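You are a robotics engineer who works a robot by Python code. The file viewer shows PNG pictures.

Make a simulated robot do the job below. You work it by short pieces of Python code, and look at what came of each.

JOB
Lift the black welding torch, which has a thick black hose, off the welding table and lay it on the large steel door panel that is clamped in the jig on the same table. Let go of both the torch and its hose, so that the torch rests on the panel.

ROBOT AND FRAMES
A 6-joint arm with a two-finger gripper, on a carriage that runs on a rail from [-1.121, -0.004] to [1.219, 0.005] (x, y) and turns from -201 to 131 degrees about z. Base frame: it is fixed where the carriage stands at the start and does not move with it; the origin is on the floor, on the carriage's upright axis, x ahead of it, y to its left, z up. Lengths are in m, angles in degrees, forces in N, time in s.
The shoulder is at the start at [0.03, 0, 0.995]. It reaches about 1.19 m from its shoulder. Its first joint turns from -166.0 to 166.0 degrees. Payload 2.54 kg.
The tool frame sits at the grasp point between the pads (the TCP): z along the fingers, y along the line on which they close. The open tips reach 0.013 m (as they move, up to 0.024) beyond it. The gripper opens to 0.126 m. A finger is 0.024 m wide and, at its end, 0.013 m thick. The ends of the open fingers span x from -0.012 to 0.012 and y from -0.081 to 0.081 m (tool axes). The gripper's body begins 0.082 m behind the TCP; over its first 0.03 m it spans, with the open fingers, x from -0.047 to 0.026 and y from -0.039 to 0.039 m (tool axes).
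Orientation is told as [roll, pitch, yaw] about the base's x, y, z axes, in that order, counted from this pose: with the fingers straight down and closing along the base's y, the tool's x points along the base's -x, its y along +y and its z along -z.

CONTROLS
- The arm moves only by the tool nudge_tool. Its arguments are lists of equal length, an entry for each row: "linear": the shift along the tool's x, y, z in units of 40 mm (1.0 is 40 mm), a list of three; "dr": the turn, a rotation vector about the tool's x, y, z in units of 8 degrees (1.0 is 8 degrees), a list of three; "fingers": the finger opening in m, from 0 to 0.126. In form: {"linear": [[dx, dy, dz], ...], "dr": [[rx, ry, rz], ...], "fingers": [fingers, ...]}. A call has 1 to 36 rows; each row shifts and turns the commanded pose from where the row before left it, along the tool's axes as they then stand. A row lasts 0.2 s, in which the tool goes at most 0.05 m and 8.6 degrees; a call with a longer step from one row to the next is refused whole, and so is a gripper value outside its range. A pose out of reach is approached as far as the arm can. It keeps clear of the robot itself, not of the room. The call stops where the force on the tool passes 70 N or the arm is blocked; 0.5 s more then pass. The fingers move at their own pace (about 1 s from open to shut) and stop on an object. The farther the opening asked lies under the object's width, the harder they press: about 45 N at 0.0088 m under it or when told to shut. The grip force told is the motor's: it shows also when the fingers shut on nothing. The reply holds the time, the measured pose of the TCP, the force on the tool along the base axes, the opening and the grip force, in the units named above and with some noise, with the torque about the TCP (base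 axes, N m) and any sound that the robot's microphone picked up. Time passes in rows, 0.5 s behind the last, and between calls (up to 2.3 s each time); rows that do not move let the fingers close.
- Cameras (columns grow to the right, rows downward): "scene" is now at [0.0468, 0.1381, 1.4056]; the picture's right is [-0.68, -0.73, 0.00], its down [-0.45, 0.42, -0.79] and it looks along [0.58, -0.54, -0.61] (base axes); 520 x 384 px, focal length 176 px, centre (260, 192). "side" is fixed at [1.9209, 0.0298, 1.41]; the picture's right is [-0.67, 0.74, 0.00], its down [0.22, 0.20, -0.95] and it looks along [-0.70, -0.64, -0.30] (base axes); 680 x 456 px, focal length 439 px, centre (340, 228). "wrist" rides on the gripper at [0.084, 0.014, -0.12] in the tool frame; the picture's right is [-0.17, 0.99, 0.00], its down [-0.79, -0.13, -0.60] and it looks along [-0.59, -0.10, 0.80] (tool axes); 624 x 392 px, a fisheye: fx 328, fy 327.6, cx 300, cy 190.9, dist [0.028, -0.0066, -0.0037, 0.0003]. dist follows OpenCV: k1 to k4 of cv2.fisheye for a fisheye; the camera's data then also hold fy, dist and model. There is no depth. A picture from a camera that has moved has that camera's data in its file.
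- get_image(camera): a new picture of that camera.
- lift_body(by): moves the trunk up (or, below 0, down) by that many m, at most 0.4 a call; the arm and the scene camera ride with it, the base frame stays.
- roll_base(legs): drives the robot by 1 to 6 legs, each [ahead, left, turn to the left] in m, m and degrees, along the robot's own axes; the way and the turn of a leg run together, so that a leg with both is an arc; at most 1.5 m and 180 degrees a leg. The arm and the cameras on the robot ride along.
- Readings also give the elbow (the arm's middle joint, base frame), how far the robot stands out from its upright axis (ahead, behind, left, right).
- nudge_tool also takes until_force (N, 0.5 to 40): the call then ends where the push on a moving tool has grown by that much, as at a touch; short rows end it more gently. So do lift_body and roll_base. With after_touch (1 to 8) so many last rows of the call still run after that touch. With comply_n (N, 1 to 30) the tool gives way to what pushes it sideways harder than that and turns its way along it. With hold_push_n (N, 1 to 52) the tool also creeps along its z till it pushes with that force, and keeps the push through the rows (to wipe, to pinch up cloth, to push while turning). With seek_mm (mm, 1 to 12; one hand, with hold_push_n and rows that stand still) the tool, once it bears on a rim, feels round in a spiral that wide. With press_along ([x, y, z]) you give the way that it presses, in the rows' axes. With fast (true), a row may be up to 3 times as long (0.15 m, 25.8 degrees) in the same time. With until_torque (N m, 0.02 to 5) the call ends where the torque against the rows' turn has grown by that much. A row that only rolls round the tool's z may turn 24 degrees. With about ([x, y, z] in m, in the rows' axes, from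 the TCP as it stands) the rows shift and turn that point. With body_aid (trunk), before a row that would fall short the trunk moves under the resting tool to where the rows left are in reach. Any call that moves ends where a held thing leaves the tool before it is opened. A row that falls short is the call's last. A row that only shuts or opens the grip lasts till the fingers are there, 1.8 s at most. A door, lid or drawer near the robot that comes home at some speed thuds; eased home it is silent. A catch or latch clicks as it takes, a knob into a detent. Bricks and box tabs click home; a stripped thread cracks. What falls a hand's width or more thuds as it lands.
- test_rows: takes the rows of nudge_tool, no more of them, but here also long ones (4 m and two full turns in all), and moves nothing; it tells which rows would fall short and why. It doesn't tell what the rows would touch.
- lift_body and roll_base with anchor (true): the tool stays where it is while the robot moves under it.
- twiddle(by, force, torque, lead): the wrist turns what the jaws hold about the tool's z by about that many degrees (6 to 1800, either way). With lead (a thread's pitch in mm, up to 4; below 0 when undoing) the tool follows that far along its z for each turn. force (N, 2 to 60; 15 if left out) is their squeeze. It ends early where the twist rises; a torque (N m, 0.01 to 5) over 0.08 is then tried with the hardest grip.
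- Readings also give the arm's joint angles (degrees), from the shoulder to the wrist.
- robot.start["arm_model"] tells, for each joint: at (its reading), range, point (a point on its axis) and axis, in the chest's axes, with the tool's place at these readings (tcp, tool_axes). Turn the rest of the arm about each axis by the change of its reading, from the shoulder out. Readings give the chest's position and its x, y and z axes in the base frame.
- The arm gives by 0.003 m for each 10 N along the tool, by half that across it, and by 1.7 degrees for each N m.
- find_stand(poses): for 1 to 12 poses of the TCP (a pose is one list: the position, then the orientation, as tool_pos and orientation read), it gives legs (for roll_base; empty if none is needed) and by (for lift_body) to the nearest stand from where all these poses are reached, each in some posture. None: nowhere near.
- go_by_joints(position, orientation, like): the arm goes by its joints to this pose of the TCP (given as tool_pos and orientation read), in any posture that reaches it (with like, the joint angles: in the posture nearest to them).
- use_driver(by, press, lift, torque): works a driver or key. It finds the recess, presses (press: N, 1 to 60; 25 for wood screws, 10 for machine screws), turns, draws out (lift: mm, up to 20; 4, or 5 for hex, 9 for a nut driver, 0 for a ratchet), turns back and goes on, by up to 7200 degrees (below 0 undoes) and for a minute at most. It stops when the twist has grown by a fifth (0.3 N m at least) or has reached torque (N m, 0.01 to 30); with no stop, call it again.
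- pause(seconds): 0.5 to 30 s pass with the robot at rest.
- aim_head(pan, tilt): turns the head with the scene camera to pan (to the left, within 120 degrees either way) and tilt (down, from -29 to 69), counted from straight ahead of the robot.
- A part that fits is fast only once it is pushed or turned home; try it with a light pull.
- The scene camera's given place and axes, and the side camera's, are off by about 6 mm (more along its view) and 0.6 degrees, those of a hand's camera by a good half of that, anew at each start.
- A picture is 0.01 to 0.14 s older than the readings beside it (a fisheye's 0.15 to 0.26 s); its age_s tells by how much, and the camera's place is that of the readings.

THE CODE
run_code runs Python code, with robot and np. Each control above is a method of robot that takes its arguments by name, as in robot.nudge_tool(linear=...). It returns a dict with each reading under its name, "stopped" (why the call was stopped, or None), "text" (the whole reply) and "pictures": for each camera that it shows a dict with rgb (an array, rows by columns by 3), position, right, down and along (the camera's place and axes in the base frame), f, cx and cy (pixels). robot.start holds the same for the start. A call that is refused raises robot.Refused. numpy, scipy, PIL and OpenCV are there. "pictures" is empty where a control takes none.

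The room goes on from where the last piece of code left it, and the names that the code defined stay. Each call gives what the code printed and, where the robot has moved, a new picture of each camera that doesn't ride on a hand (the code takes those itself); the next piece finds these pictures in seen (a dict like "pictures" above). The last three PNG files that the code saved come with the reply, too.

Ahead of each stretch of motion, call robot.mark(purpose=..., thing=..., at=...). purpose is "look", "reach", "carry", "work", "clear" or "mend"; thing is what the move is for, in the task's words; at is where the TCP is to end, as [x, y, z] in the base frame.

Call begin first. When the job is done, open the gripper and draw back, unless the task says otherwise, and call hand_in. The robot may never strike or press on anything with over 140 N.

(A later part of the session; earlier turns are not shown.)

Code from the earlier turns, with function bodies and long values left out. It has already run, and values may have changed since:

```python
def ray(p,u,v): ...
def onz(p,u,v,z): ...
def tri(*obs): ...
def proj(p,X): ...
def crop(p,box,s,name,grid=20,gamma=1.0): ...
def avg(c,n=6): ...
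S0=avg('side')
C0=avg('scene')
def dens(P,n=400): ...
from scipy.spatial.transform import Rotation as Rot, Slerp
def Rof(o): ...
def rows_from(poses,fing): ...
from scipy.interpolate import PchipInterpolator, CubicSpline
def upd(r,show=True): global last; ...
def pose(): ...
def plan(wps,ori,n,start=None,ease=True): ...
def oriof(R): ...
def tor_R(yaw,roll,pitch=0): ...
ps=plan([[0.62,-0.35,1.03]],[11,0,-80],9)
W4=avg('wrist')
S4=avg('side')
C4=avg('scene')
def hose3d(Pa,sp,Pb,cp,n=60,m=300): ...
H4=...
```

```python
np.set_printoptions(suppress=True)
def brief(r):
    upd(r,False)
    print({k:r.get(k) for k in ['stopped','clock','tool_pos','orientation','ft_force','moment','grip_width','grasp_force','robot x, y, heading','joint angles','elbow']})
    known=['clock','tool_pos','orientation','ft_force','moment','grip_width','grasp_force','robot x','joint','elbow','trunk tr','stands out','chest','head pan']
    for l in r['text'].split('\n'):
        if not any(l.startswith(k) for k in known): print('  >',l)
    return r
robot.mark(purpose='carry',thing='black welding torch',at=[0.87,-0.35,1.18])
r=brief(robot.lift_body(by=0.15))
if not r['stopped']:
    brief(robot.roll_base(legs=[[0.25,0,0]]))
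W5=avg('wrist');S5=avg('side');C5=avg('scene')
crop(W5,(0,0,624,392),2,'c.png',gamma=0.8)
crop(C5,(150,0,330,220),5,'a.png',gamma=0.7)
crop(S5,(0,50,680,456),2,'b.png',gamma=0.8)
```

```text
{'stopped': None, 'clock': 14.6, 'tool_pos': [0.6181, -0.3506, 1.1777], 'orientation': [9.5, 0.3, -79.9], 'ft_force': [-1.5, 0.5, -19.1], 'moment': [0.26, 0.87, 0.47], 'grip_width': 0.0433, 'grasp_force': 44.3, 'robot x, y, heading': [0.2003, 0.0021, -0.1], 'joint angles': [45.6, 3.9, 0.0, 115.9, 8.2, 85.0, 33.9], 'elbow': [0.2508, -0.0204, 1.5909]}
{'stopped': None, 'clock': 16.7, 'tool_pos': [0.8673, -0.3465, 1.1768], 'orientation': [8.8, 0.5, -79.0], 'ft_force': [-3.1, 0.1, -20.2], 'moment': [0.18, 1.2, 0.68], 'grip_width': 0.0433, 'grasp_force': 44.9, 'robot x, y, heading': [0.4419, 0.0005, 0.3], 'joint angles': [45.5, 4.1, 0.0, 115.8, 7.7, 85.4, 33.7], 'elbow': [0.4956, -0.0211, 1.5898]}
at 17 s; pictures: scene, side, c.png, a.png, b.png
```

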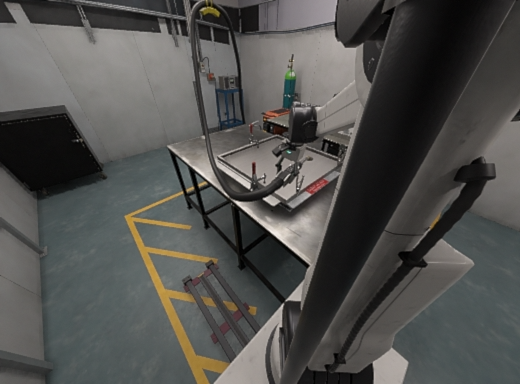

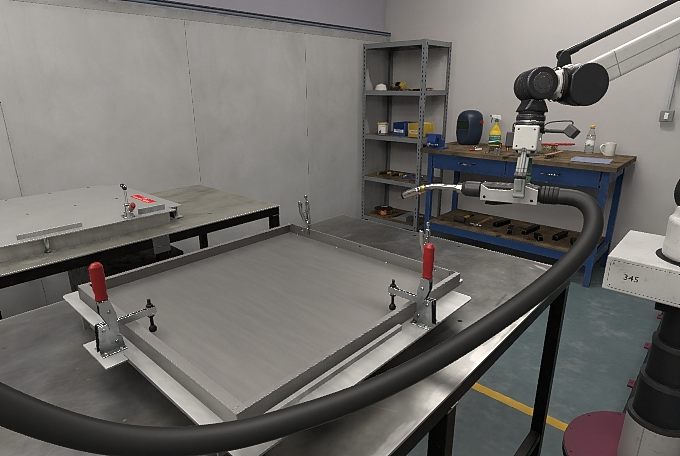

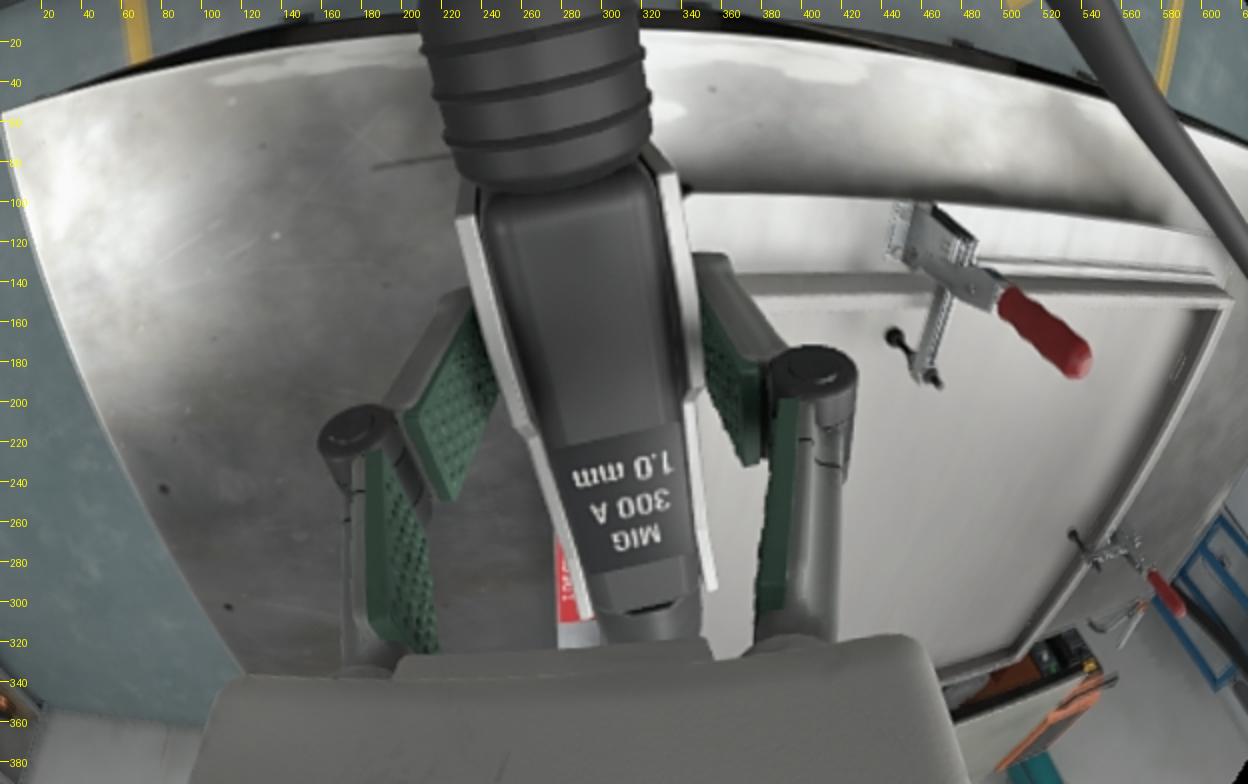

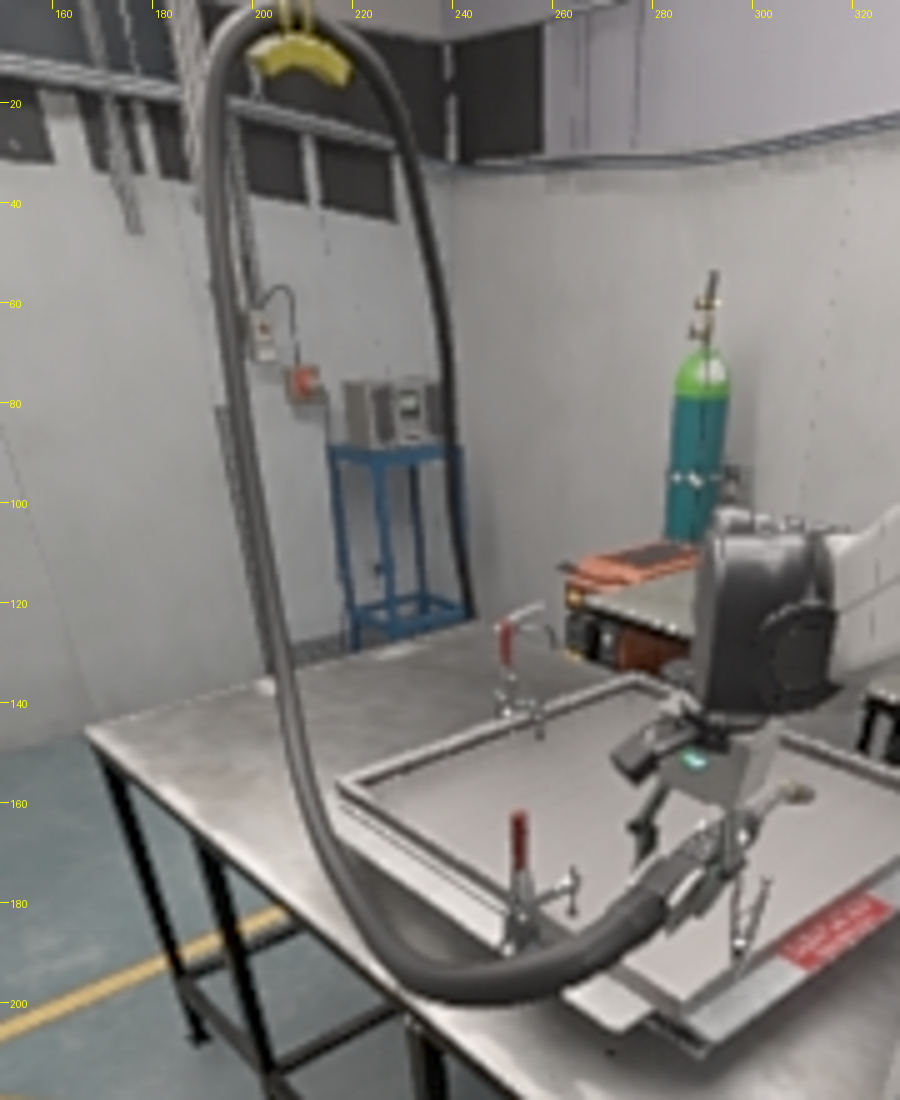

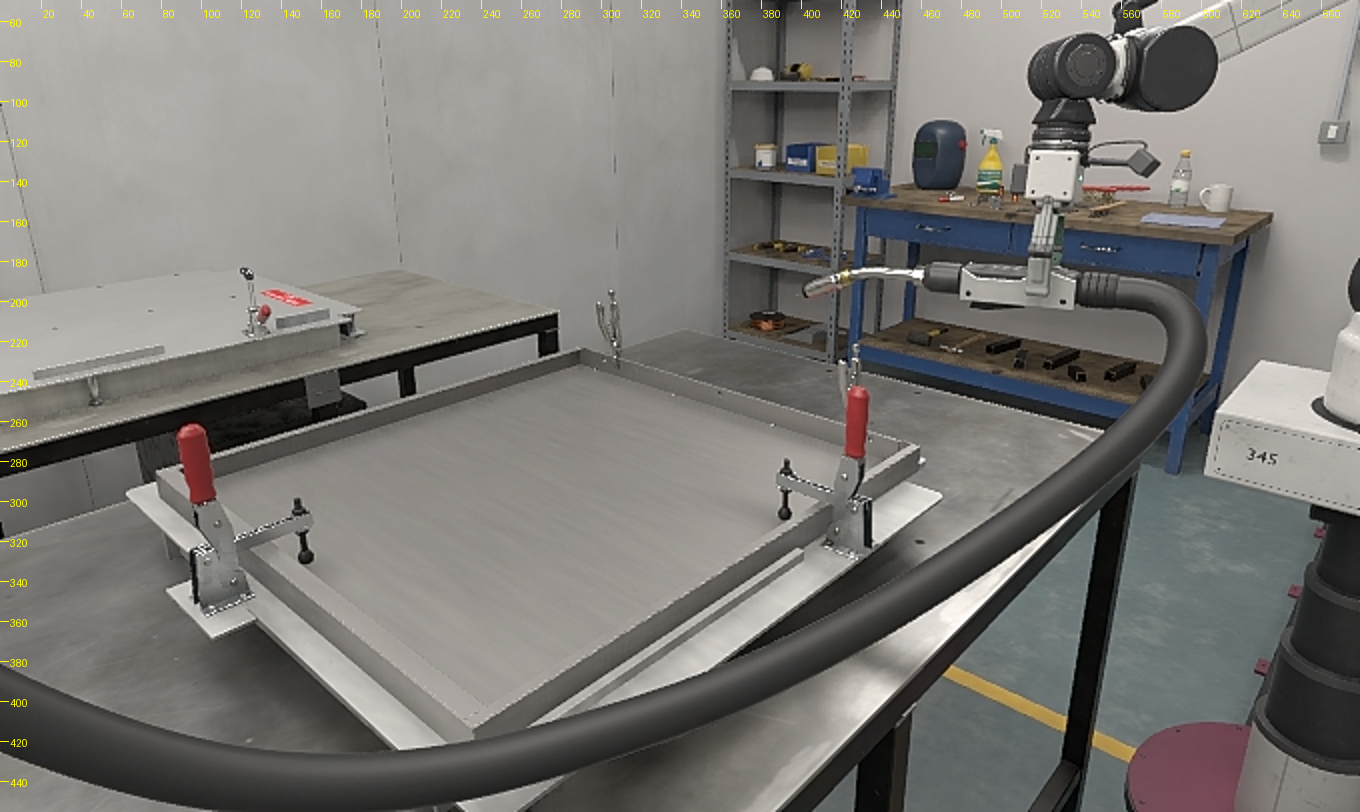

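```python
H5=hose3d(S5,[(558,195),(578,197),(590,208),(592,228),(583,248),(560,273),(520,305),(480,333),(440,358),(400,378),(350,400),(300,418),(250,432),(200,440),(150,441),(100,437),(50,423),(0,402)],
 C5,[(279,181),(271,188),(262,194),(250,197),(238,196),(229,191),(220,178),(213,165),(208,148),(204,120),(199,90),(195,60),(193,40),(193,20),(196,8)])
print(H5[::3].round(3))
for uv in [(199,90),(195,60),(193,40),(193,20),(196,8),(208,2),(222,10),(232,35)]:
    o,d=ray(C5,*uv);print(uv,[(o+d*(x-o[0])/d[0]).round(2) for x in (1.9,2.1,2.3)])
for uv in [(180,67),(174,40),(170,20),(166,0),(203,0),(211,30)]:
    o,d=ray(C0,*uv);print(uv,[(o+d*(x-o[0])/d[0]).round(2) for x in (1.9,2.1,2.3)])
for uv in [(186,55),(181,25),(177,0),(214,0),(224,30)]:
    o,d=ray(C4,*uv);print(uv,[(o+d*(x-o[0])/d[0]).round(2) for x in (1.9,2.1,2.3)])
crop(S5,(390,160,610,240),6,'a.png',grid=10,gamma=0.8)
crop(C5,(170,0,260,100),10,'b.png',grid=10,gamma=0.7)
```

```text
[[ 0.85  -0.263  1.174  0.001]
 [ 0.859 -0.192  1.158  0.   ]
 [ 0.959 -0.167  1.107  0.   ]
 [ 1.046 -0.182  1.07   0.002]
 [ 1.1   -0.211  1.029  0.   ]
 [ 1.174 -0.235  1.003  0.001]
 [ 1.241 -0.261  0.979  0.   ]
 [ 1.306 -0.286  0.96   0.   ]
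 [ 1.373 -0.308  0.95   0.   ]
 [ 1.438 -0.329  0.945  0.001]
 [ 1.499 -0.348  0.945  0.   ]
 [ 1.554 -0.367  0.945  0.   ]
 [ 1.606 -0.386  0.949  0.001]
 [ 1.652 -0.406  0.952  0.001]
 [ 1.697 -0.424  0.963  0.   ]
 [ 1.737 -0.442  0.978  0.001]
 [ 1.774 -0.46   0.995  0.002]
 [ 1.807 -0.476  1.015  0.002]
 [ 1.835 -0.492  1.038  0.   ]
 [ 1.861 -0.506  1.066  0.003]]
(199, 90) [array([ 1.9 , -0.54,  1.35]), array([ 2.1 , -0.63,  1.33]), array([ 2.3 , -0.73,  1.3 ])]
(195, 60) [array([ 1.9 , -0.55,  1.53]), array([ 2.1 , -0.64,  1.53]), array([ 2.3 , -0.74,  1.53])]
(193, 40) [array([ 1.9 , -0.56,  1.64]), array([ 2.1 , -0.66,  1.65]), array([ 2.3 , -0.76,  1.66])]
(193, 20) [array([ 1.9 , -0.58,  1.73]), array([ 2.1 , -0.68,  1.76]), array([ 2.3 , -0.79,  1.78])]
(196, 8) [array([ 1.9 , -0.62,  1.79]), array([ 2.1 , -0.72,  1.82]), array([ 2.3 , -0.83,  1.85])]
(208, 2) [array([ 1.9 , -0.71,  1.82]), array([ 2.1 , -0.83,  1.86]), array([ 2.3 , -0.94,  1.9 ])]
(222, 10) [array([ 1.9, -0.8,  1.8]), array([ 2.1 , -0.94,  1.83]), array([ 2.3 , -1.07,  1.87])]
(232, 35) [array([ 1.9 , -0.87,  1.67]), array([ 2.1 , -1.01,  1.69]), array([ 2.3 , -1.16,  1.71])]
(180, 67) [array([ 1.9 , -0.63,  1.33]), array([ 2.1 , -0.71,  1.32]), array([ 2.3 , -0.79,  1.31])]
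(174, 40) [array([ 1.9 , -0.63,  1.51]), array([ 2.1 , -0.71,  1.52]), array([ 2.3 , -0.8 ,  1.53])]
(170, 20) [array([ 1.9 , -0.63,  1.62]), array([ 2.1 , -0.72,  1.65]), array([ 2.3 , -0.8 ,  1.67])]
(166, 0) [array([ 1.9 , -0.64,  1.73]), array([ 2.1 , -0.72,  1.77]), array([ 2.3 , -0.81,  1.8 ])]
(203, 0) [array([ 1.9 , -0.95,  1.77]), array([ 2.1 , -1.06,  1.81]), array([ 2.3 , -1.18,  1.84])]
(211, 30) [array([ 1.9 , -0.99,  1.59]), array([ 2.1 , -1.11,  1.61]), array([ 2.3 , -1.23,  1.63])]
(186, 55) [array([ 1.9 , -0.61,  1.41]), array([ 2.1 , -0.71,  1.41]), array([ 2.3 , -0.8 ,  1.41])]
(181, 25) [array([ 1.9 , -0.62,  1.58]), array([ 2.1 , -0.71,  1.6 ]), array([ 2.3 , -0.81,  1.62])]
(177, 0) [array([ 1.9 , -0.63,  1.7 ]), array([ 2.1 , -0.72,  1.74]), array([ 2.3 , -0.82,  1.77])]
(214, 0) [array([ 1.9 , -0.92,  1.74]), array([ 2.1 , -1.05,  1.78]), array([ 2.3 , -1.18,  1.82])]
(224, 30) [array([ 1.9 , -0.99,  1.57]), array([ 2.1 , -1.12,  1.59]), array([ 2.3 , -1.26,  1.61])]
at 17 s; pictures: a.png, b.png
```

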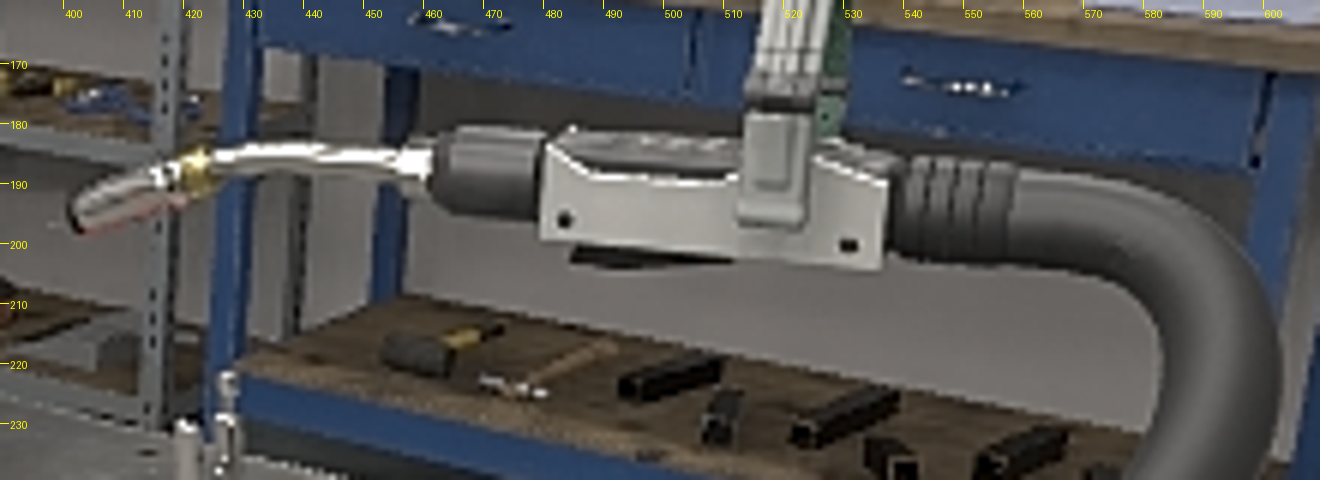

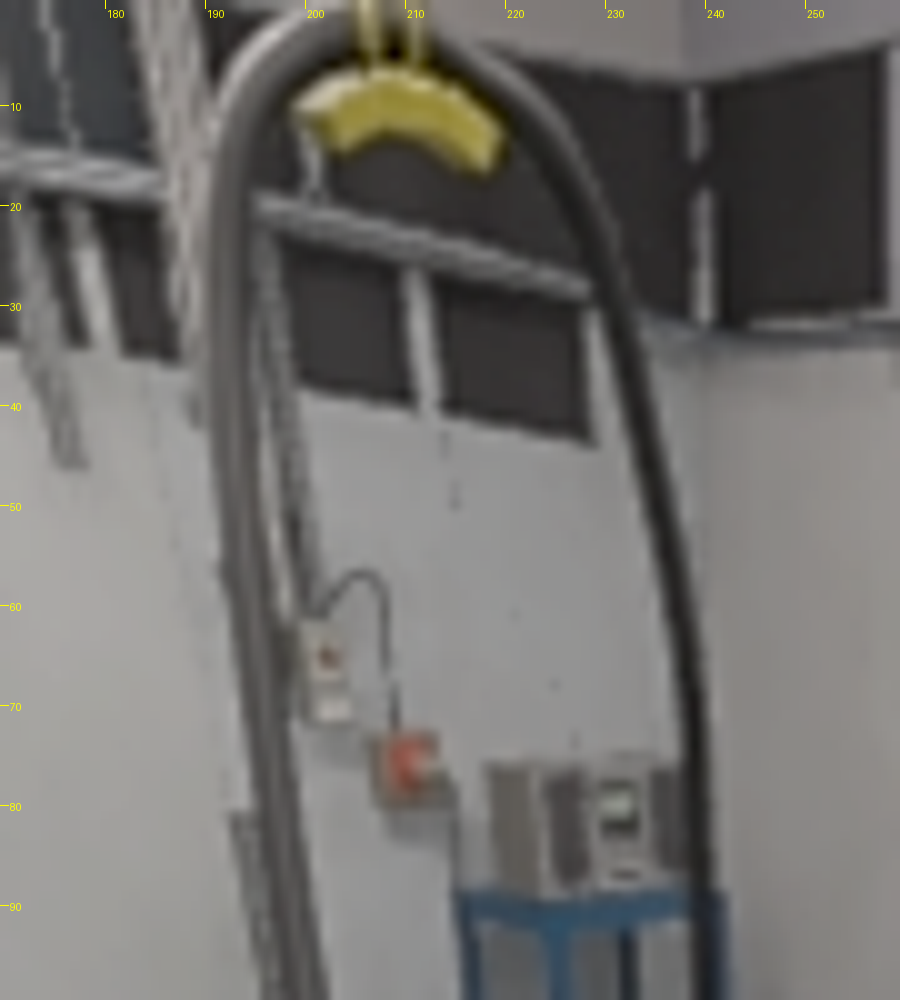

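```python
from scipy.optimize import minimize, least_squares
import time
H0=np.array([(0.598,-0.265,0.864),(0.598,-0.228,0.863),(0.622,-0.19,0.859),(0.68,-0.17,0.852),(0.74,-0.172,0.847),(0.84,-0.197,0.85),(1.055,-0.277,0.877),(1.195,-0.329,0.906),(1.31,-0.374,0.937),(1.407,-0.4145,0.968),(1.49,-0.451,1.003),(1.566,-0.484,1.05),(1.63,-0.513,1.107),(1.733,-0.56,1.225),(1.81,-0.595,1.33),(1.93,-0.645,1.51),(2.02,-0.685,1.66),(2.1,-0.72,1.8)])
def resamp(H,N):
    s=np.r_[0,np.cumsum(np.linalg.norm(np.diff(H,axis=0),axis=1))]
    return CubicSpline(s,H)(np.linspace(0,s[-1],N+1)),s[-1]
N=26
X0,Ltot=resamp(H0,N);X0=X0[::-1]   # from the anchor
T0=np.array([0.6123,-0.3469,0.8777]);Rt0=Rof([12.3,-0.1,-80.0])
ds=Ltot/N
Pn=np.vstack([X0,T0]);seg=np.diff(Pn,axis=0)  # N+1 bodies (last = torch)
tan=seg/np.linalg.norm(seg,axis=1)[:,None]
def fk(q):
    Rl=Rot.from_rotvec(q).as_matrix();Rs=np.empty_like(Rl);R=np.eye(3)
    for i in range(len(q)): R=R@Rl[i];Rs[i]=R
    P=np.vstack([Pn[0],Pn[0]+np.cumsum(np.einsum('nij,nj->ni',Rs,seg),0)])
    return P,Rs
def sdbox(P,lo,hi):
    c=(np.array(lo)+hi)/2;h=(np.array(hi)-lo)/2;d=np.abs(P-c)-h;o=np.maximum(d,0);n=np.linalg.norm(o,axis=1)
    g=o*np.sign(P-c)/np.maximum(n,1e-9)[:,None];ins=n<1e-9
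    k=d.argmax(1);gi=np.eye(3)[k]*np.sign(P-c)
    g[ins]=gi[ins];return np.where(ins,d.max(1),n),g
boxes=[((0.45,-1.29,0.6),(2.4,-0.30,0.84)),((0.96,-1.15,0.7),(1.67,-0.395,0.908)),((0.93,-0.47,0.7),(1.625,-0.45,0.945)),((1.6,-1.11,0.7),(1.625,-0.45,0.945)),((1.14,-0.435,0.7),(1.165,-0.40,1.10)),((1.145,-0.51,0.7),(1.16,-0.40,0.985)),((1.65,-0.84,0.7),(1.68,-0.815,1.10)),((0.91,-0.58,0.7),(0.93,-0.53,1.06))]
def contact(P):
    E=0;F=np.zeros_like(P)
    for a in (0,0.33,0.67):
        Q=P[:N]*(1-a)+P[1:N+1]*a
        for lo,hi in boxes:
            d,g=sdbox(Q,lo,hi);pen=np.maximum(0.019-d,0)
            if pen.any():
                E+=0.5*1500*(pen**2).sum();f=1500*pen[:,None]*g;F[:N]+=f*(1-a);F[1:N+1]+=f*a
    return E,F
def torq(P,F,M):
    cF=np.cumsum(F[::-1],0)[::-1];cM=np.cumsum(np.cross(P,F)[::-1],0)[::-1]
    return (cM-np.cross(P,cF))[:-1]+M
def solve(par,pt,Rt,q0=None,con=False,kr=60.):
    EI,GJ,w=par[:3];F0=np.array(par[3:6]);M0=np.array(par[6:9])
    Fg=np.zeros((N+2,3));Fg[1:N+1,2]=-w*ds
    F=Fg.copy();F[-1]+=F0
    tau0=torq(Pn,F,M0)
    Rd=Rt@Rt0.T;kp=2000.
    def f(x,full=False):
        q=x.reshape(-1,3);P,Rs=fk(q)
        qt=(q*tan).sum(1)[:,None]*tan
        kq=(EI*(q-qt)+GJ*qt)/ds
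        E=0.5*(kq*q).sum()+(tau0*q).sum()-(Fg*(P-Pn)).sum()
        F=Fg.copy();e=pt-P[-1];F[-1]+=kp*e;E+=0.5*kp*e@e
        er=Rot.from_matrix(Rd@Rs[-1].T).as_rotvec();E+=0.5*kr*er@er
        Fc=0
        if con: Ec,Fc=contact(P);E+=Ec;F+=Fc
        t=np.einsum('nji,nj->ni',Rs,torq(P,F,kr*er))
        c=np.cross(q,t);th=np.linalg.norm(q,axis=1)[:,None]+1e-6
        t=t+(1-np.cos(th))/th**2*c+np.where(th>1e-3,(th-np.sin(th))/th**3,1/6)*np.cross(q,c)
        if full: return P,-kp*e,-kr*er,Fc
        return E,(kq+tau0-t).ravel()
    x=np.zeros(3*(N+1)) if q0 is None else q0
    r=minimize(f,x,jac=True,method='L-BFGS-B',options=dict(maxiter=600,maxcor=40,ftol=1e-13,gtol=1e-5))
    return (r.x,)+f(r.x,True)
def rolled(o,d): return Rof([o[0]+d,o[1],o[2]])
data=[(np.array([0.6199,-0.3499,1.0266]),rolled([9.3,0.5,-79.5],0),[-0.9,-0.8,-19.3],[0.21,0.51,0.35],H4),
      (np.array([0.6181,-0.3506,1.1777]),rolled([9.5,0.3,-79.9],-3),[-1.5,0.5,-19.1],[0.26,0.87,0.47],None),
      (np.array([0.871,-0.3465,1.173]),rolled([8.8,0.5,-78.5],-17),[-3.1,0.1,-20.2],[0.18,1.2,0.68],H5)]
t=time.time()
par=[1.0,1.0,6,0,0,4,0.5,-0.5,0]
for d in data:
    q,P,F,M,_=solve(par,d[0],d[1]);print(F.round(2),M.round(2))
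print(P[::-2].round(3),time.time()-t)
```

```text
[-1.34  0.46 -4.78] [-0.52  0.88  0.24]
[-1.96  0.69 -5.09] [-0.47  1.17  0.36]
[-4.    1.46 -5.24] [-0.37  1.28  0.59]
[[ 0.869 -0.346  1.17 ]
 [ 0.86  -0.191  1.142]
 [ 0.986 -0.169  1.055]
 [ 1.123 -0.21   0.982]
 [ 1.26  -0.264  0.921]
 [ 1.402 -0.325  0.883]
 [ 1.546 -0.394  0.876]
 [ 1.681 -0.47   0.91 ]
 [ 1.791 -0.535  1.004]
 [ 1.867 -0.584  1.135]
 [ 1.921 -0.622  1.281]
 [ 1.967 -0.65   1.431]
 [ 2.013 -0.677  1.581]
 [ 2.067 -0.705  1.729]] 0.0939943790435791
at 17 s; pictures: none, as the robot has not moved
```

```python
def dist_to(P,H):
    Q=resamp(P[:N+1],400)[0];d=H[:,None,:3]-Q[None];k=np.linalg.norm(d,axis=2).argmin(1);return d[np.arange(len(H)),k]
def wrench(x,Rt,F,M):
    W,c=x[9],x[10];g=np.array([0,0,-W]);return F+g,M+np.cross(Rt@[-c,0,0.008],g)
def res(x,pr=False):
    out=[]
    for d in data:
        q,P,F,M,_=solve(x,d[0],d[1]);F,M=wrench(x,d[1],F,M)
        out+=list((F-d[2])/0.5)+list((M-d[3])/0.05)
        if d[4] is not None: e=dist_to(P,d[4][6::6]);out+=list(e.ravel()/0.02)
        if pr: print(F.round(2),d[2],M.round(2),d[3],None if d[4] is None else np.linalg.norm(e,axis=1).round(3))
    out+=[(x[9]-13)/4,(x[10]-0.045)/0.02,x[3]/3,x[4]/3,x[7]/1,x[8]/0.5,(x[2]-6)/4]
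    return np.array(out)
x0=np.array([1,1,6,0.1,0.1,4,0.5,-0.2,-0.1,14,0.045])
fit=least_squares(res,x0,diff_step=None,x_scale=[.3,.3,2,1,1,1,.1,.1,.1,1,.01],jac=lambda x:np.array([(res(x+h*e)-res(x-h*e))/(2*h) for h,e in zip([.02,.02,.1,.1,.1,.1,.02,.02,.02,.1,.002],np.eye(11))]).T,bounds=([.1,.05,1]+[-20]*6+[3,0],[10,10,20]+[20]*6+[25,.12]),max_nfev=15)
PAR=fit.x;print(PAR.round(3),fit.cost);res(PAR,True);
```

```text
[ 1.192  4.583  4.537 -1.464  0.727  5.296  0.472  0.309 -0.112 12.161
  0.055] 28.628932158818746
[ -0.61  -0.17 -18.91] [-0.9, -0.8, -19.3] [0.19 0.51 0.38] [0.21, 0.51, 0.35] [0.008 0.011 0.006 0.005 0.009 0.013 0.014 0.015 0.016]
[ -1.7    0.08 -19.55] [-1.5, 0.5, -19.1] [0.3  0.98 0.48] [0.26, 0.87, 0.47] None
[ -3.42   0.05 -20.16] [-3.1, 0.1, -20.2] [0.16 1.08 0.65] [0.18, 1.2, 0.68] [0.023 0.021 0.03  0.044 0.058 0.061 0.052 0.035 0.015]
at 17 s; pictures: none, as the robot has not moved
```

```python
def follow(par,path,q=None,pr=False,steps=6):
    for (pa,oa),(pb,ob) in zip(path[:-1],path[1:]):
        for s in np.linspace(0,1,steps+1)[1:]:
            p=np.array(pa)*(1-s)+s*np.array(pb);o=np.array(oa)*(1-s)+s*np.array(ob)
            q,P,F,M,Fc=solve(par,p,Rof(o),q,con=True)
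            if pr:
                Q=resamp(P[:N+1],300)[0];Fw,Mw=wrench(par,Rof(o),F,M)
                print(p.round(2),o.round(),'F',Fw.round(1),'Mtool',(Rof(o).T@Mw).round(2),'clr',[round(float(sdbox(Q,*boxes[k])[0].min()-0.017),3) for k in (0,1,2,3,4,5,6,7)])
    return q,P,F,M,Fc
now=([0.871,-0.3465,1.173],[-8,0.5,-78.5])
qn=solve(PAR,np.array(now[0]),Rof(now[1]),con=True)[0]
for xy in [(1.05,-0.75),(1.12,-0.78),(1.2,-0.75),(1.3,-0.6)]:
  for yaw in (-80,-60,-45,-30):
    path=[now,([xy[0],-0.4,1.33],[-30,0,yaw]),([*xy,1.33],[-30,0,yaw]),([*xy,0.95],[5,0,yaw])]
    q,P,F,M,Fc=follow(PAR,path,qn)
    Q=resamp(P[:N+1],300)[0]
    print(xy,yaw,'F',F.round(1),'Mtool',(Rof([5,0,yaw]).T@M).round(2),'Fc',Fc.sum(0).round(1),'clr',[round(float(sdbox(Q,*boxes[k])[0].min()-0.017),3) for k in range(8)])
    if yaw==-45: print(P[::-2].round(2).tolist())
```

```text
(1.05, -0.75) -80 F [-4.7 -4.3 10.2] Mtool [-2.42  1.69 -3.01] Fc [ 1.3 -4.3 23.1] clr [0.031, -0.002, -0.026, 0.089, 0.069, -0.002, 0.444, 0.083]
(1.05, -0.75) -60 F [-3.1  1.  10. ] Mtool [-2.41  1.76 -2.45] Fc [ 2.1  1.3 21.2] clr [0.024, -0.002, -0.026, 0.127, -0.002, -0.024, 0.493, 0.043]
(1.05, -0.75) -45 F [ 2.6  0.3 10.9] Mtool [-2.51  1.13 -0.69] Fc [ 7.7  0.8 22. ] clr [0.032, -0.001, -0.026, 0.128, -0.003, -0.024, 0.491, 0.029]
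[[1.05, -0.75, 0.96], [0.96, -0.62, 0.94], [1.07, -0.51, 0.92], [1.21, -0.43, 0.93], [1.35, -0.36, 0.92], [1.5, -0.32, 0.9], [1.66, -0.3, 0.89], [1.82, -0.33, 0.93], [1.93, -0.37, 1.03], [1.99, -0.42, 1.16], [2.02, -0.48, 1.31], [2.02, -0.55, 1.45], [2.04, -0.63, 1.59], [2.07, -0.7, 1.73]]
(1.05, -0.75) -30 F [-0.6 -4.3 12.1] Mtool [-2.32  1.05 -0.64] Fc [ 4.3 -3.7 23.1] clr [0.044, -0.001, -0.027, 0.117, -0.012, -0.022, 0.47, 0.01]
(1.12, -0.78) -80 F [-5.7  2.7  9.3] Mtool [-2.36  2.2  -4.12] Fc [ 0.   2.9 21.5] clr [0.024, -0.002, -0.025, 0.11, 0.084, 0.022, 0.46, 0.151]
(1.12, -0.78) -60 F [-5.6 -4.8 11.4] Mtool [-2.42  1.67 -2.87] Fc [ 0.  -4.5 23.7] clr [0.03, -0.002, -0.027, 0.113, 0.069, 0.006, 0.469, 0.119]
(1.12, -0.78) -45 F [ 2.8 -2.8 11.8] Mtool [-2.57  1.19 -1.21] Fc [ 7.8 -2.1 23.1] clr [0.036, -0.002, -0.027, 0.146, 0.042, -0.014, 0.508, 0.103]
[[1.12, -0.78, 0.96], [1.03, -0.65, 0.94], [1.13, -0.53, 0.92], [1.26, -0.44, 0.93], [1.39, -0.36, 0.91], [1.54, -0.3, 0.9], [1.7, -0.28, 0.89], [1.85, -0.29, 0.93], [1.96, -0.33, 1.04], [2.02, -0.39, 1.17], [2.03, -0.46, 1.32], [2.03, -0.54, 1.46], [2.04, -0.62, 1.59], [2.07, -0.69, 1.73]]
(1.12, -0.78) -30 F [-8.  -8.1 12.6] Mtool [-2.26  1.62 -2.47] Fc [-3.3 -7.2 23.5] clr [0.045, -0.001, -0.027, 0.141, 0.007, -0.022, 0.49, 0.07]
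(1.2, -0.75) -80 F [-5.7  6.   9.6] Mtool [-2.27  2.54 -4.34] Fc [ 0.   5.9 21.6] clr [0.012, -0.003, -0.027, 0.109, 0.093, 0.04, 0.46, 0.22]
(1.2, -0.75) -60 F [-5.3  3.3 10.9] Mtool [-2.42  2.14 -3.08] Fc [ 0.   3.6 22.3] clr [0.019, -0.003, -0.026, 0.138, 0.061, 0.009, 0.494, 0.183]
(1.2, -0.75) -45 F [ 1.2  9.2 10.9] Mtool [-2.64  1.61 -1.11] Fc [ 6.2  9.8 21.9] clr [0.03, -0.002, -0.026, 0.165, 0.041, -0.009, 0.509, 0.164]
[[1.2, -0.75, 0.96], [1.11, -0.62, 0.94], [1.19, -0.49, 0.93], [1.32, -0.39, 0.92], [1.45, -0.31, 0.9], [1.6, -0.26, 0.87], [1.76, -0.25, 0.87], [1.91, -0.28, 0.92], [2.01, -0.32, 1.03], [2.05, -0.38, 1.18], [2.05, -0.46, 1.32], [2.04, -0.54, 1.46], [2.04, -0.62, 1.59], [2.07, -0.69, 1.73]]
(1.2, -0.75) -30 F [-1.  -9.4 13.5] Mtool [-2.38  1.31 -1.74] Fc [ 3.9 -8.5 24.6] clr [0.04, -0.001, -0.025, 0.165, 0.042, -0.01, 0.517, 0.142]
(1.3, -0.6) -80 F [-5.  12.8 20.4] Mtool [ 0.38  2.95 -3.34] Fc [ 0.  12.7 31.5] clr [-0.002, 0.004, -0.011, 0.146, 0.089, 0.09, 0.464, 0.324]
(1.3, -0.6) -60 F [-4.6  0.8 20.8] Mtool [ 0.47  3.12 -2.32] Fc [ 0.   1.1 31.1] clr [-0.001, 0.001, -0.013, 0.168, 0.053, 0.052, 0.473, 0.286]
(1.3, -0.6) -45 F [-4.4 17.2 18.5] Mtool [ 0.3   2.9  -0.16] Fc [ 0.  17.8 28.3] clr [-0.001, -0.001, -0.015, 0.179, 0.03, 0.029, 0.483, 0.263]
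[[1.3, -0.59, 0.96], [1.21, -0.46, 0.95], [1.3, -0.35, 0.9], [1.44, -0.29, 0.85], [1.59, -0.25, 0.81], [1.75, -0.24, 0.79], [1.9, -0.26, 0.81], [2.03, -0.3, 0.89], [2.11, -0.35, 1.02], [2.12, -0.4, 1.17], [2.09, -0.47, 1.31], [2.06, -0.54, 1.45], [2.05, -0.62, 1.59], [2.07, -0.69, 1.73]]
(1.3, -0.6) -30 F [-3.5  6.1 10.6] Mtool [-0.53  1.94 -0.41] Fc [ 0.5  7.1 20. ] clr [0.004, -0.011, -0.024, 0.202, 0.009, 0.001, 0.48, 0.234]
at 17 s; pictures: none, as the robot has not moved
```

```python
def setup(H,n=28):
    global N,X0,Ltot,ds,Pn,seg,tan
    N=n;X0,Ltot=resamp(H,N);X0=X0[::-1];ds=Ltot/N
    Pn=np.vstack([X0,T0]);seg=np.diff(Pn,axis=0);tan=seg/np.linalg.norm(seg,axis=1)[:,None]
def dofit(x0):
    return least_squares(res,x0,x_scale=[.3,.3,2,1,1,1,.1,.1,.1,1,.01],jac=lambda x:np.array([(res(x+h*e)-res(x-h*e))/(2*h) for h,e in zip([.02,.05,.1,.1,.1,.1,.02,.02,.02,.1,.002],np.eye(11))]).T,bounds=([.1,.1,1]+[-20]*6+[3,0],[10,15,20]+[20]*6+[25,.12]),max_nfev=12)
var={'a':H0[:-2],'b':H0[:-1],'c':np.vstack([H0,[(2.2,-0.79,1.87),(2.3,-0.9,1.9)]]),'d':np.vstack([H0[:-3],[(1.95,-0.65,1.51),(2.08,-0.71,1.66),(2.22,-0.77,1.79)]]),'e':np.vstack([H0[:-3],[(1.92,-0.64,1.51),(1.99,-0.67,1.66),(2.04,-0.70,1.79)]])}
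fits={}
for k,H in var.items():
    setup(H);f_=dofit(PAR);fits[k]=f_.x;print(k,f_.x.round(2),round(f_.cost,1));res(f_.x,True)
```

```text
a [ 0.79  6.85  1.   -1.91  0.67  3.86  0.77  0.23  0.05 13.68  0.06] 33.3
[ -0.51  -0.03 -18.9 ] [-0.9, -0.8, -19.3] [0.17 0.53 0.35] [0.21, 0.51, 0.35] [0.011 0.014 0.012 0.01  0.011 0.012 0.011 0.012 0.014]
[ -1.68   0.2  -19.38] [-1.5, 0.5, -19.1] [0.3  0.88 0.5 ] [0.26, 0.87, 0.47] None
[ -3.25  -0.17 -20.35] [-3.1, 0.1, -20.2] [0.17 1.16 0.65] [0.18, 1.2, 0.68] [0.021 0.025 0.043 0.063 0.078 0.071 0.044 0.006 0.032]
b [ 1.04  5.42  2.03 -1.69  0.75  3.96  0.54  0.31 -0.01 13.48  0.05] 28.3
[ -0.58  -0.13 -18.89] [-0.9, -0.8, -19.3] [0.18 0.51 0.36] [0.21, 0.51, 0.35] [0.009 0.013 0.009 0.008 0.009 0.012 0.013 0.012 0.013]
[ -1.74   0.11 -19.47] [-1.5, 0.5, -19.1] [0.3  0.94 0.49] [0.26, 0.87, 0.47] None
[ -3.35  -0.02 -20.24] [-3.1, 0.1, -20.2] [0.17 1.12 0.66] [0.18, 1.2, 0.68] [0.023 0.022 0.035 0.051 0.066 0.066 0.05  0.026 0.003]
c [ 1.24  6.02  6.63 -1.2   1.1   5.13  0.3   0.33 -0.14 12.41  0.04] 30.7
[ -0.68  -0.52 -18.98] [-0.9, -0.8, -19.3] [0.21 0.52 0.39] [0.21, 0.51, 0.35] [0.008 0.014 0.009 0.007 0.006 0.009 0.01  0.011 0.013]
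[ -1.62  -0.27 -19.65] [-1.5, 0.5, -19.1] [0.27 1.01 0.47] [0.26, 0.87, 0.47] None
[ -3.35  -0.07 -19.95] [-3.1, 0.1, -20.2] [0.17 1.05 0.66] [0.18, 1.2, 0.68] [0.022 0.019 0.026 0.038 0.052 0.057 0.052 0.042 0.029]
d [ 1.11  5.25  5.08 -1.6   1.    4.61  0.42  0.35 -0.05 12.83  0.05] 36.6
[ -0.64  -0.35 -18.96] [-0.9, -0.8, -19.3] [0.19 0.5  0.37] [0.21, 0.51, 0.35] [0.009 0.012 0.01  0.01  0.012 0.014 0.013 0.013 0.013]
[ -1.68  -0.11 -19.58] [-1.5, 0.5, -19.1] [0.28 0.96 0.48] [0.26, 0.87, 0.47] None
[ -3.39  -0.05 -20.06] [-3.1, 0.1, -20.2] [0.17 1.11 0.67] [0.18, 1.2, 0.68] [0.023 0.024 0.036 0.053 0.071 0.075 0.065 0.046 0.026]
e [ 1.21  4.11  4.12 -1.42  0.59  5.45  0.46  0.27 -0.13 12.04  0.05] 25.9
[ -0.59  -0.05 -18.89] [-0.9, -0.8, -19.3] [0.2  0.52 0.38] [0.21, 0.51, 0.35] [0.007 0.011 0.005 0.003 0.008 0.013 0.015 0.015 0.016]
[ -1.68   0.19 -19.53] [-1.5, 0.5, -19.1] [0.31 0.97 0.48] [0.26, 0.87, 0.47] None
[ -3.43   0.15 -20.2 ] [-3.1, 0.1, -20.2] [0.14 1.08 0.65] [0.18, 1.2, 0.68] [0.024 0.02  0.028 0.04  0.053 0.055 0.045 0.029 0.008]
at 17 s; pictures: none, as the robot has not moved
```

```python
boxes=[((0.45,-1.29,0.6),(2.4,-0.30,0.84)),((0.96,-1.15,0.7),(1.675,-0.395,0.912)),((0.93,-0.47,0.7),(1.625,-0.45,0.945)),((1.6,-1.11,0.7),(1.625,-0.45,0.945)),((1.14,-0.435,0.7),(1.165,-0.40,1.10)),((1.145,-0.51,0.7),(1.16,-0.40,0.985)),((1.65,-0.84,0.7),(1.68,-0.815,1.10)),((0.91,-0.58,0.7),(0.93,-0.53,1.06))]
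def res(x,pr=False):
    out=[]
    for k,d in enumerate(data):
        if k<2: q,P,F,M,Fc=solve(x,d[0],d[1])
        else:
            q=solve(x,(d[0]+data[1][0])/2,d[1],q,con=True)[0]
            q,P,F,M,Fc=solve(x,d[0],d[1],q,con=True)
        F,M=wrench(x,d[1],F,M)
        out+=list((F-d[2])/0.5)+list((M-d[3])/0.05)
        if d[4] is not None: e=dist_to(P,d[4][6::6]);out+=list(e.ravel()/0.02)
        if pr: print(F.round(2),d[2],M.round(2),d[3],None if d[4] is None else np.linalg.norm(e,axis=1).round(3),np.sum(Fc,0))
    if pr: print(e.round(3))
    out+=[(x[9]-13)/4,(x[10]-0.045)/0.02,x[3]/3,x[4]/3,x[7]/1,x[8]/0.5,(x[2]-6)/4]
    return np.array(out)
setup(H0,28)
f_=dofit(PAR);PAR2=f_.x;print(PAR2.round(2),f_.cost);res(PAR2,True)
print(onz(S0,63,296,0.911),onz(S0,470,296.5,0.911))
crop(S5,(60,350,360,456),4,'a.png',grid=20,gamma=0.7)
crop(S0,(60,350,360,456),4,'b.png',grid=20,gamma=0.7)
```

```text
[ 1.11  5.15  5.58 -1.38  0.79  5.74  0.24  0.21 -0.19 11.78  0.03] 36.09289884203027
[ -0.65  -0.28 -18.91] [-0.9, -0.8, -19.3] [0.18 0.52 0.39] [0.21, 0.51, 0.35] [0.007 0.01  0.002 0.005 0.012 0.016 0.017 0.016 0.017] 0
[ -1.67  -0.07 -19.51] [-1.5, 0.5, -19.1] [0.3  0.95 0.42] [0.26, 0.87, 0.47] None 0
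[ -3.47   0.13 -20.16] [-3.1, 0.1, -20.2] [0.18 1.1  0.69] [0.18, 1.2, 0.68] [0.023 0.025 0.038 0.055 0.067 0.067 0.057 0.045 0.041] [0.02466605 0.7180485  0.        ]
[[ 0.01  -0.004  0.02 ]
 [ 0.    -0.019  0.017]
 [ 0.004 -0.027  0.027]
 [-0.001 -0.035  0.042]
 [-0.007 -0.034  0.057]
 [-0.022 -0.029  0.057]
 [-0.033 -0.026  0.039]
 [-0.031 -0.029  0.016]
 [-0.019 -0.036 -0.003]]
[ 1.65066352 -1.16019234  0.911     ] [ 0.96284044 -0.40049404  0.911     ]
at 17 s; pictures: a.png, b.png
```

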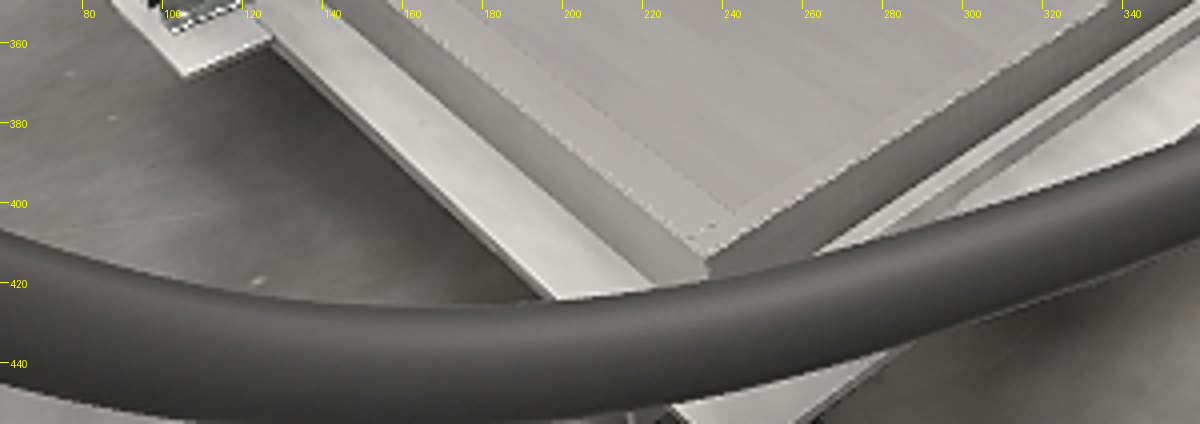

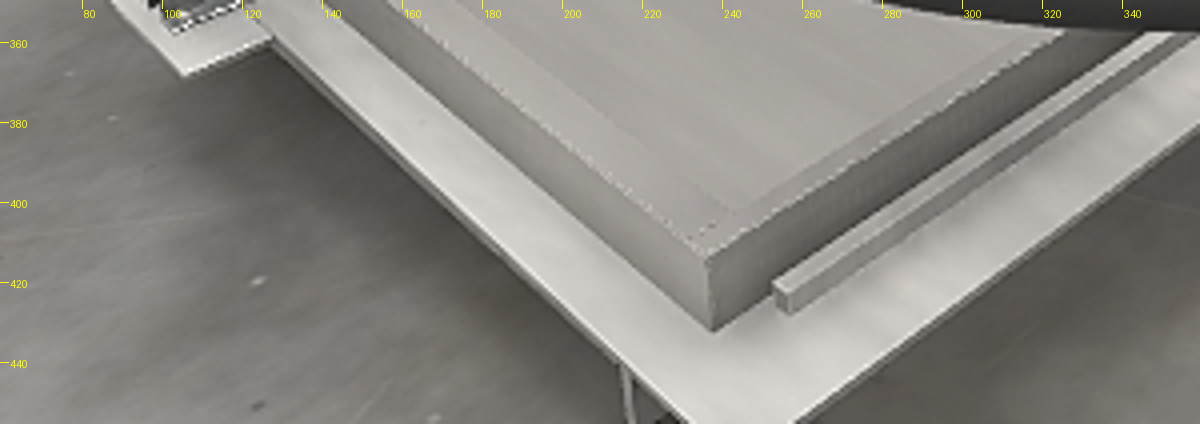

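```python
AL=np.array([0,.2,.4,.6,.8])
BLO=np.array([b[0] for b in boxes]);BHI=np.array([b[1] for b in boxes])
# torch contact spheres in the tool frame of the first grip
TP=np.array([(x,y,z,0.001) for x in (0.04,-0.085) for y in (-.0215,.0215) for z in (-0.008,0.031)]+[(-0.07,0,0.039,0.001),(-0.28,0.0,0.03,0.01),(0.08,0,0.014,0.02),(-0.13,0,0.006,0.02)])
TPw=TP[:,:3]@Rt0.T
def cpts(P,Rs):
    Q=(P[:N,None]*(1-AL)[None,:,None]+P[1:N+1,None]*AL[None,:,None]).reshape(-1,3)
    return np.vstack([Q,P[-1]+TPw@Rs[-1].T])
def cforce(Q):
    rad=np.r_[np.full(N*len(AL),0.018),TP[:,3]];E=0;F=np.zeros_like(Q);kc=3000
    near=((Q[:,None]>BLO[None]-0.021)&(Q[:,None]<BHI[None]+0.021)).all(2)
    for b in np.where(near.any(0))[0]:
        i=np.where(near[:,b])[0];d,g=sdbox(Q[i],BLO[b],BHI[b]);pen=np.maximum(rad[i]-d,0);E+=0.5*kc*pen@pen;F[i]+=kc*pen[:,None]*g
    return E,F
def step(par,q0,pt=None,Rt=None,mu=0.5,its=2,damp=0.):
    EI,GJ,w=par[:3];F0=np.array(par[3:6]);M0=np.array(par[6:9]);W,c=par[9:11]
    Fg=np.zeros((N+2,3));Fg[1:N+1,2]=-w*ds
    F=Fg.copy();F[-1]+=F0;tau0=torq(Pn,F,M0);com=Rt0@[-c,0,0.008]
    Pp,Rp=fk(q0.reshape(-1,3));Q0=cpts(Pp,Rp);Fc=cforce(Q0)[1];x=q0
    if pt is None: pt=Pp[-1];Rd=Rp[-1];kp,kr=100.,2.
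    else: Rd=Rt@Rt0.T;kp,kr=4000.,34.
    for it in range(its):
        fn=np.linalg.norm(Fc,axis=1);I=np.where(fn>1e-6)[0];nn=Fc[I]/fn[I,None];fn=fn[I]
        def f(x,full=False):
            q=x.reshape(-1,3);P,Rs=fk(q);qt=(q*tan).sum(1)[:,None]*tan;kq=(EI*(q-qt)+GJ*qt)/ds
            E=0.5*(kq*q).sum()+(tau0*q).sum()-(Fg*(P-Pn)).sum()
            F=Fg.copy();e=pt-P[-1];F[-1]+=kp*e;E+=0.5*kp*e@e
            er=Rot.from_matrix(Rd@Rs[-1].T).as_rotvec();E+=0.5*kr*er@er;M=kr*er
            cw=Rs[-1]@com;E+=W*(P[-1,2]+cw[2]-1);F[-1,2]-=W;M=M+np.cross(cw,[0,0,-W])
            Q=cpts(P,Rs);Ec,Fn=cforce(Q);E+=Ec;Fq=Fn.copy()
            if len(I):
                u=Q[I]-Q0[I];u-=(u*nn).sum(1)[:,None]*nn;s=np.sqrt((u*u).sum(1)+0.0005**2);E+=mu*fn@s;Fq[I]-=(mu*fn/s)[:,None]*u
            Fh=Fq[:N*len(AL)].reshape(N,len(AL),3);F[:N]+=(Fh*(1-AL)[None,:,None]).sum(1);F[1:N+1]+=(Fh*AL[None,:,None]).sum(1)
            Ft=Fq[N*len(AL):];F[-1]+=Ft.sum(0);M=M+np.cross(Q[N*len(AL):]-P[-1],Ft).sum(0)
            if full: return dict(q=x,P=P,F=-kp*e,M=-kr*er,Fn=Fn,Q=Q,R=Rs[-1]@Rt0)
            t=np.einsum('nji,nj->ni',Rs,torq(P,F,M));c_=np.cross(q,t);th=np.linalg.norm(q,axis=1)[:,None]+1e-6
            t=t+(1-np.cos(th))/th**2*c_+np.where(th>1e-3,(th-np.sin(th))/th**3,1/6)*np.cross(q,c_)
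            return E,(kq+tau0-t).ravel()
        x=minimize(f,x,jac=True,method='L-BFGS-B',options=dict(maxiter=400,maxcor=40,ftol=1e-12,gtol=1e-4)).x
        o=f(x,True);Fc=o['Fn']
    return o
def show(o):
    Qh=o['Q'][:N*len(AL)];Fh=o['Fn'][:N*len(AL)];fn=np.linalg.norm(Fh,axis=1);k=fn.argmax()
    print(o['P'][-1].round(3),oriof(o['R']).round(),'F',o['F'].round(1),'Mt',(o['R'].T@o['M']).round(2),'low',Qh[Qh[:,2].argmin()].round(2),'hoseN',Fh.sum(0).round(1),Qh[k].round(2) if fn[k]>0 else '','tN',o['Fn'][N*len(AL):,2].sum().round(1),'clr',[round(float(sdbox(o['Q'],*boxes[k])[0].min()-0.018),2) for k in (4,5,6,7)])
def run(par,q,path,steps=6,pr=0,mu=0.5):
    for (pa,oa),(pb,ob) in zip(path[:-1],path[1:]):
        for s in np.linspace(0,1,steps+1)[1:]:
            o=step(par,q,np.array(pa)*(1-s)+s*np.array(pb),Rof(np.array(oa)*(1-s)+s*np.array(ob)),mu=mu);q=o['q']
            if pr==2: show(o)
        if pr==1: show(o)
    return o
t=time.time()
past=[(data[0][0],[9.3,.5,-79.5]),(data[1][0],[7,.3,-80]),now]
for par in (PAR,PAR2):
    o5=run(par,solve(par,data[0][0],data[0][1])[0],past,steps=10,pr=1)
    print(o5['F'],o5['M'],dist_to(o5['P'],H5[6::6]).round(3),time.time()-t)
```

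```text
[ 0.618 -0.351  1.173] [  6.   1. -79.] F [ -1.7   0.1 -19.5] Mt [ 0.88  0.48 -0.4 ] low [ 1.37 -0.4   1.01] hoseN [0. 0. 0.]  tN 0.0 clr [0.06, 0.07, 0.27, 0.24]
[ 0.87  -0.346  1.168] [-10.   1. -77.] F [ -3.7   0.4 -20. ] Mt [ 1.    0.23 -0.91] low [ 1.51 -0.31  0.89] hoseN [0.1 0.7 0. ] [ 1.68 -0.38  0.91] tN 0.0 clr [0.17, 0.17, 0.37, 0.07]
[ -3.67794369   0.43650433 -20.00098373] [0.14699153 1.03810721 0.88105479] [[ 0.014 -0.006  0.021]
 [ 0.004 -0.025  0.019]
 [ 0.002 -0.033  0.029]
 [-0.004 -0.04   0.042]
 [-0.01  -0.037  0.055]
 [-0.023 -0.029  0.053]
 [-0.029 -0.026  0.036]
 [-0.027 -0.027  0.015]
 [-0.015 -0.033 -0.003]] 1.0687811374664307
[ 0.618 -0.351  1.173] [  6.   1. -79.] F [ -1.6  -0.1 -19.5] Mt [ 0.87  0.48 -0.35] low [ 1.37 -0.4   1.01] hoseN [0. 0. 0.]  tN 0.0 clr [0.05, 0.07, 0.26, 0.24]
[ 0.87  -0.346  1.168] [-10.   1. -77.] F [ -3.8   0.2 -20. ] Mt [ 1.02  0.28 -0.76] low [ 1.51 -0.32  0.89] hoseN [0.1 0.7 0. ] [ 1.68 -0.38  0.91] tN 0.0 clr [0.16, 0.17, 0.38, 0.07]
[ -3.75170392   0.1504625  -20.02295655] [0.17475654 1.07413401 0.71848914] [[ 0.012 -0.005  0.02 ]
 [ 0.002 -0.021  0.018]
 [ 0.002 -0.028  0.03 ]
 [ 0.001 -0.037  0.043]
 [-0.01  -0.034  0.058]
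 [-0.02  -0.03   0.056]
 [-0.03  -0.027  0.038]
 [-0.028 -0.03   0.015]
 [-0.016 -0.037 -0.004]] 2.125910997390747
at 17 s; pictures: none, as the robot has not moved
```

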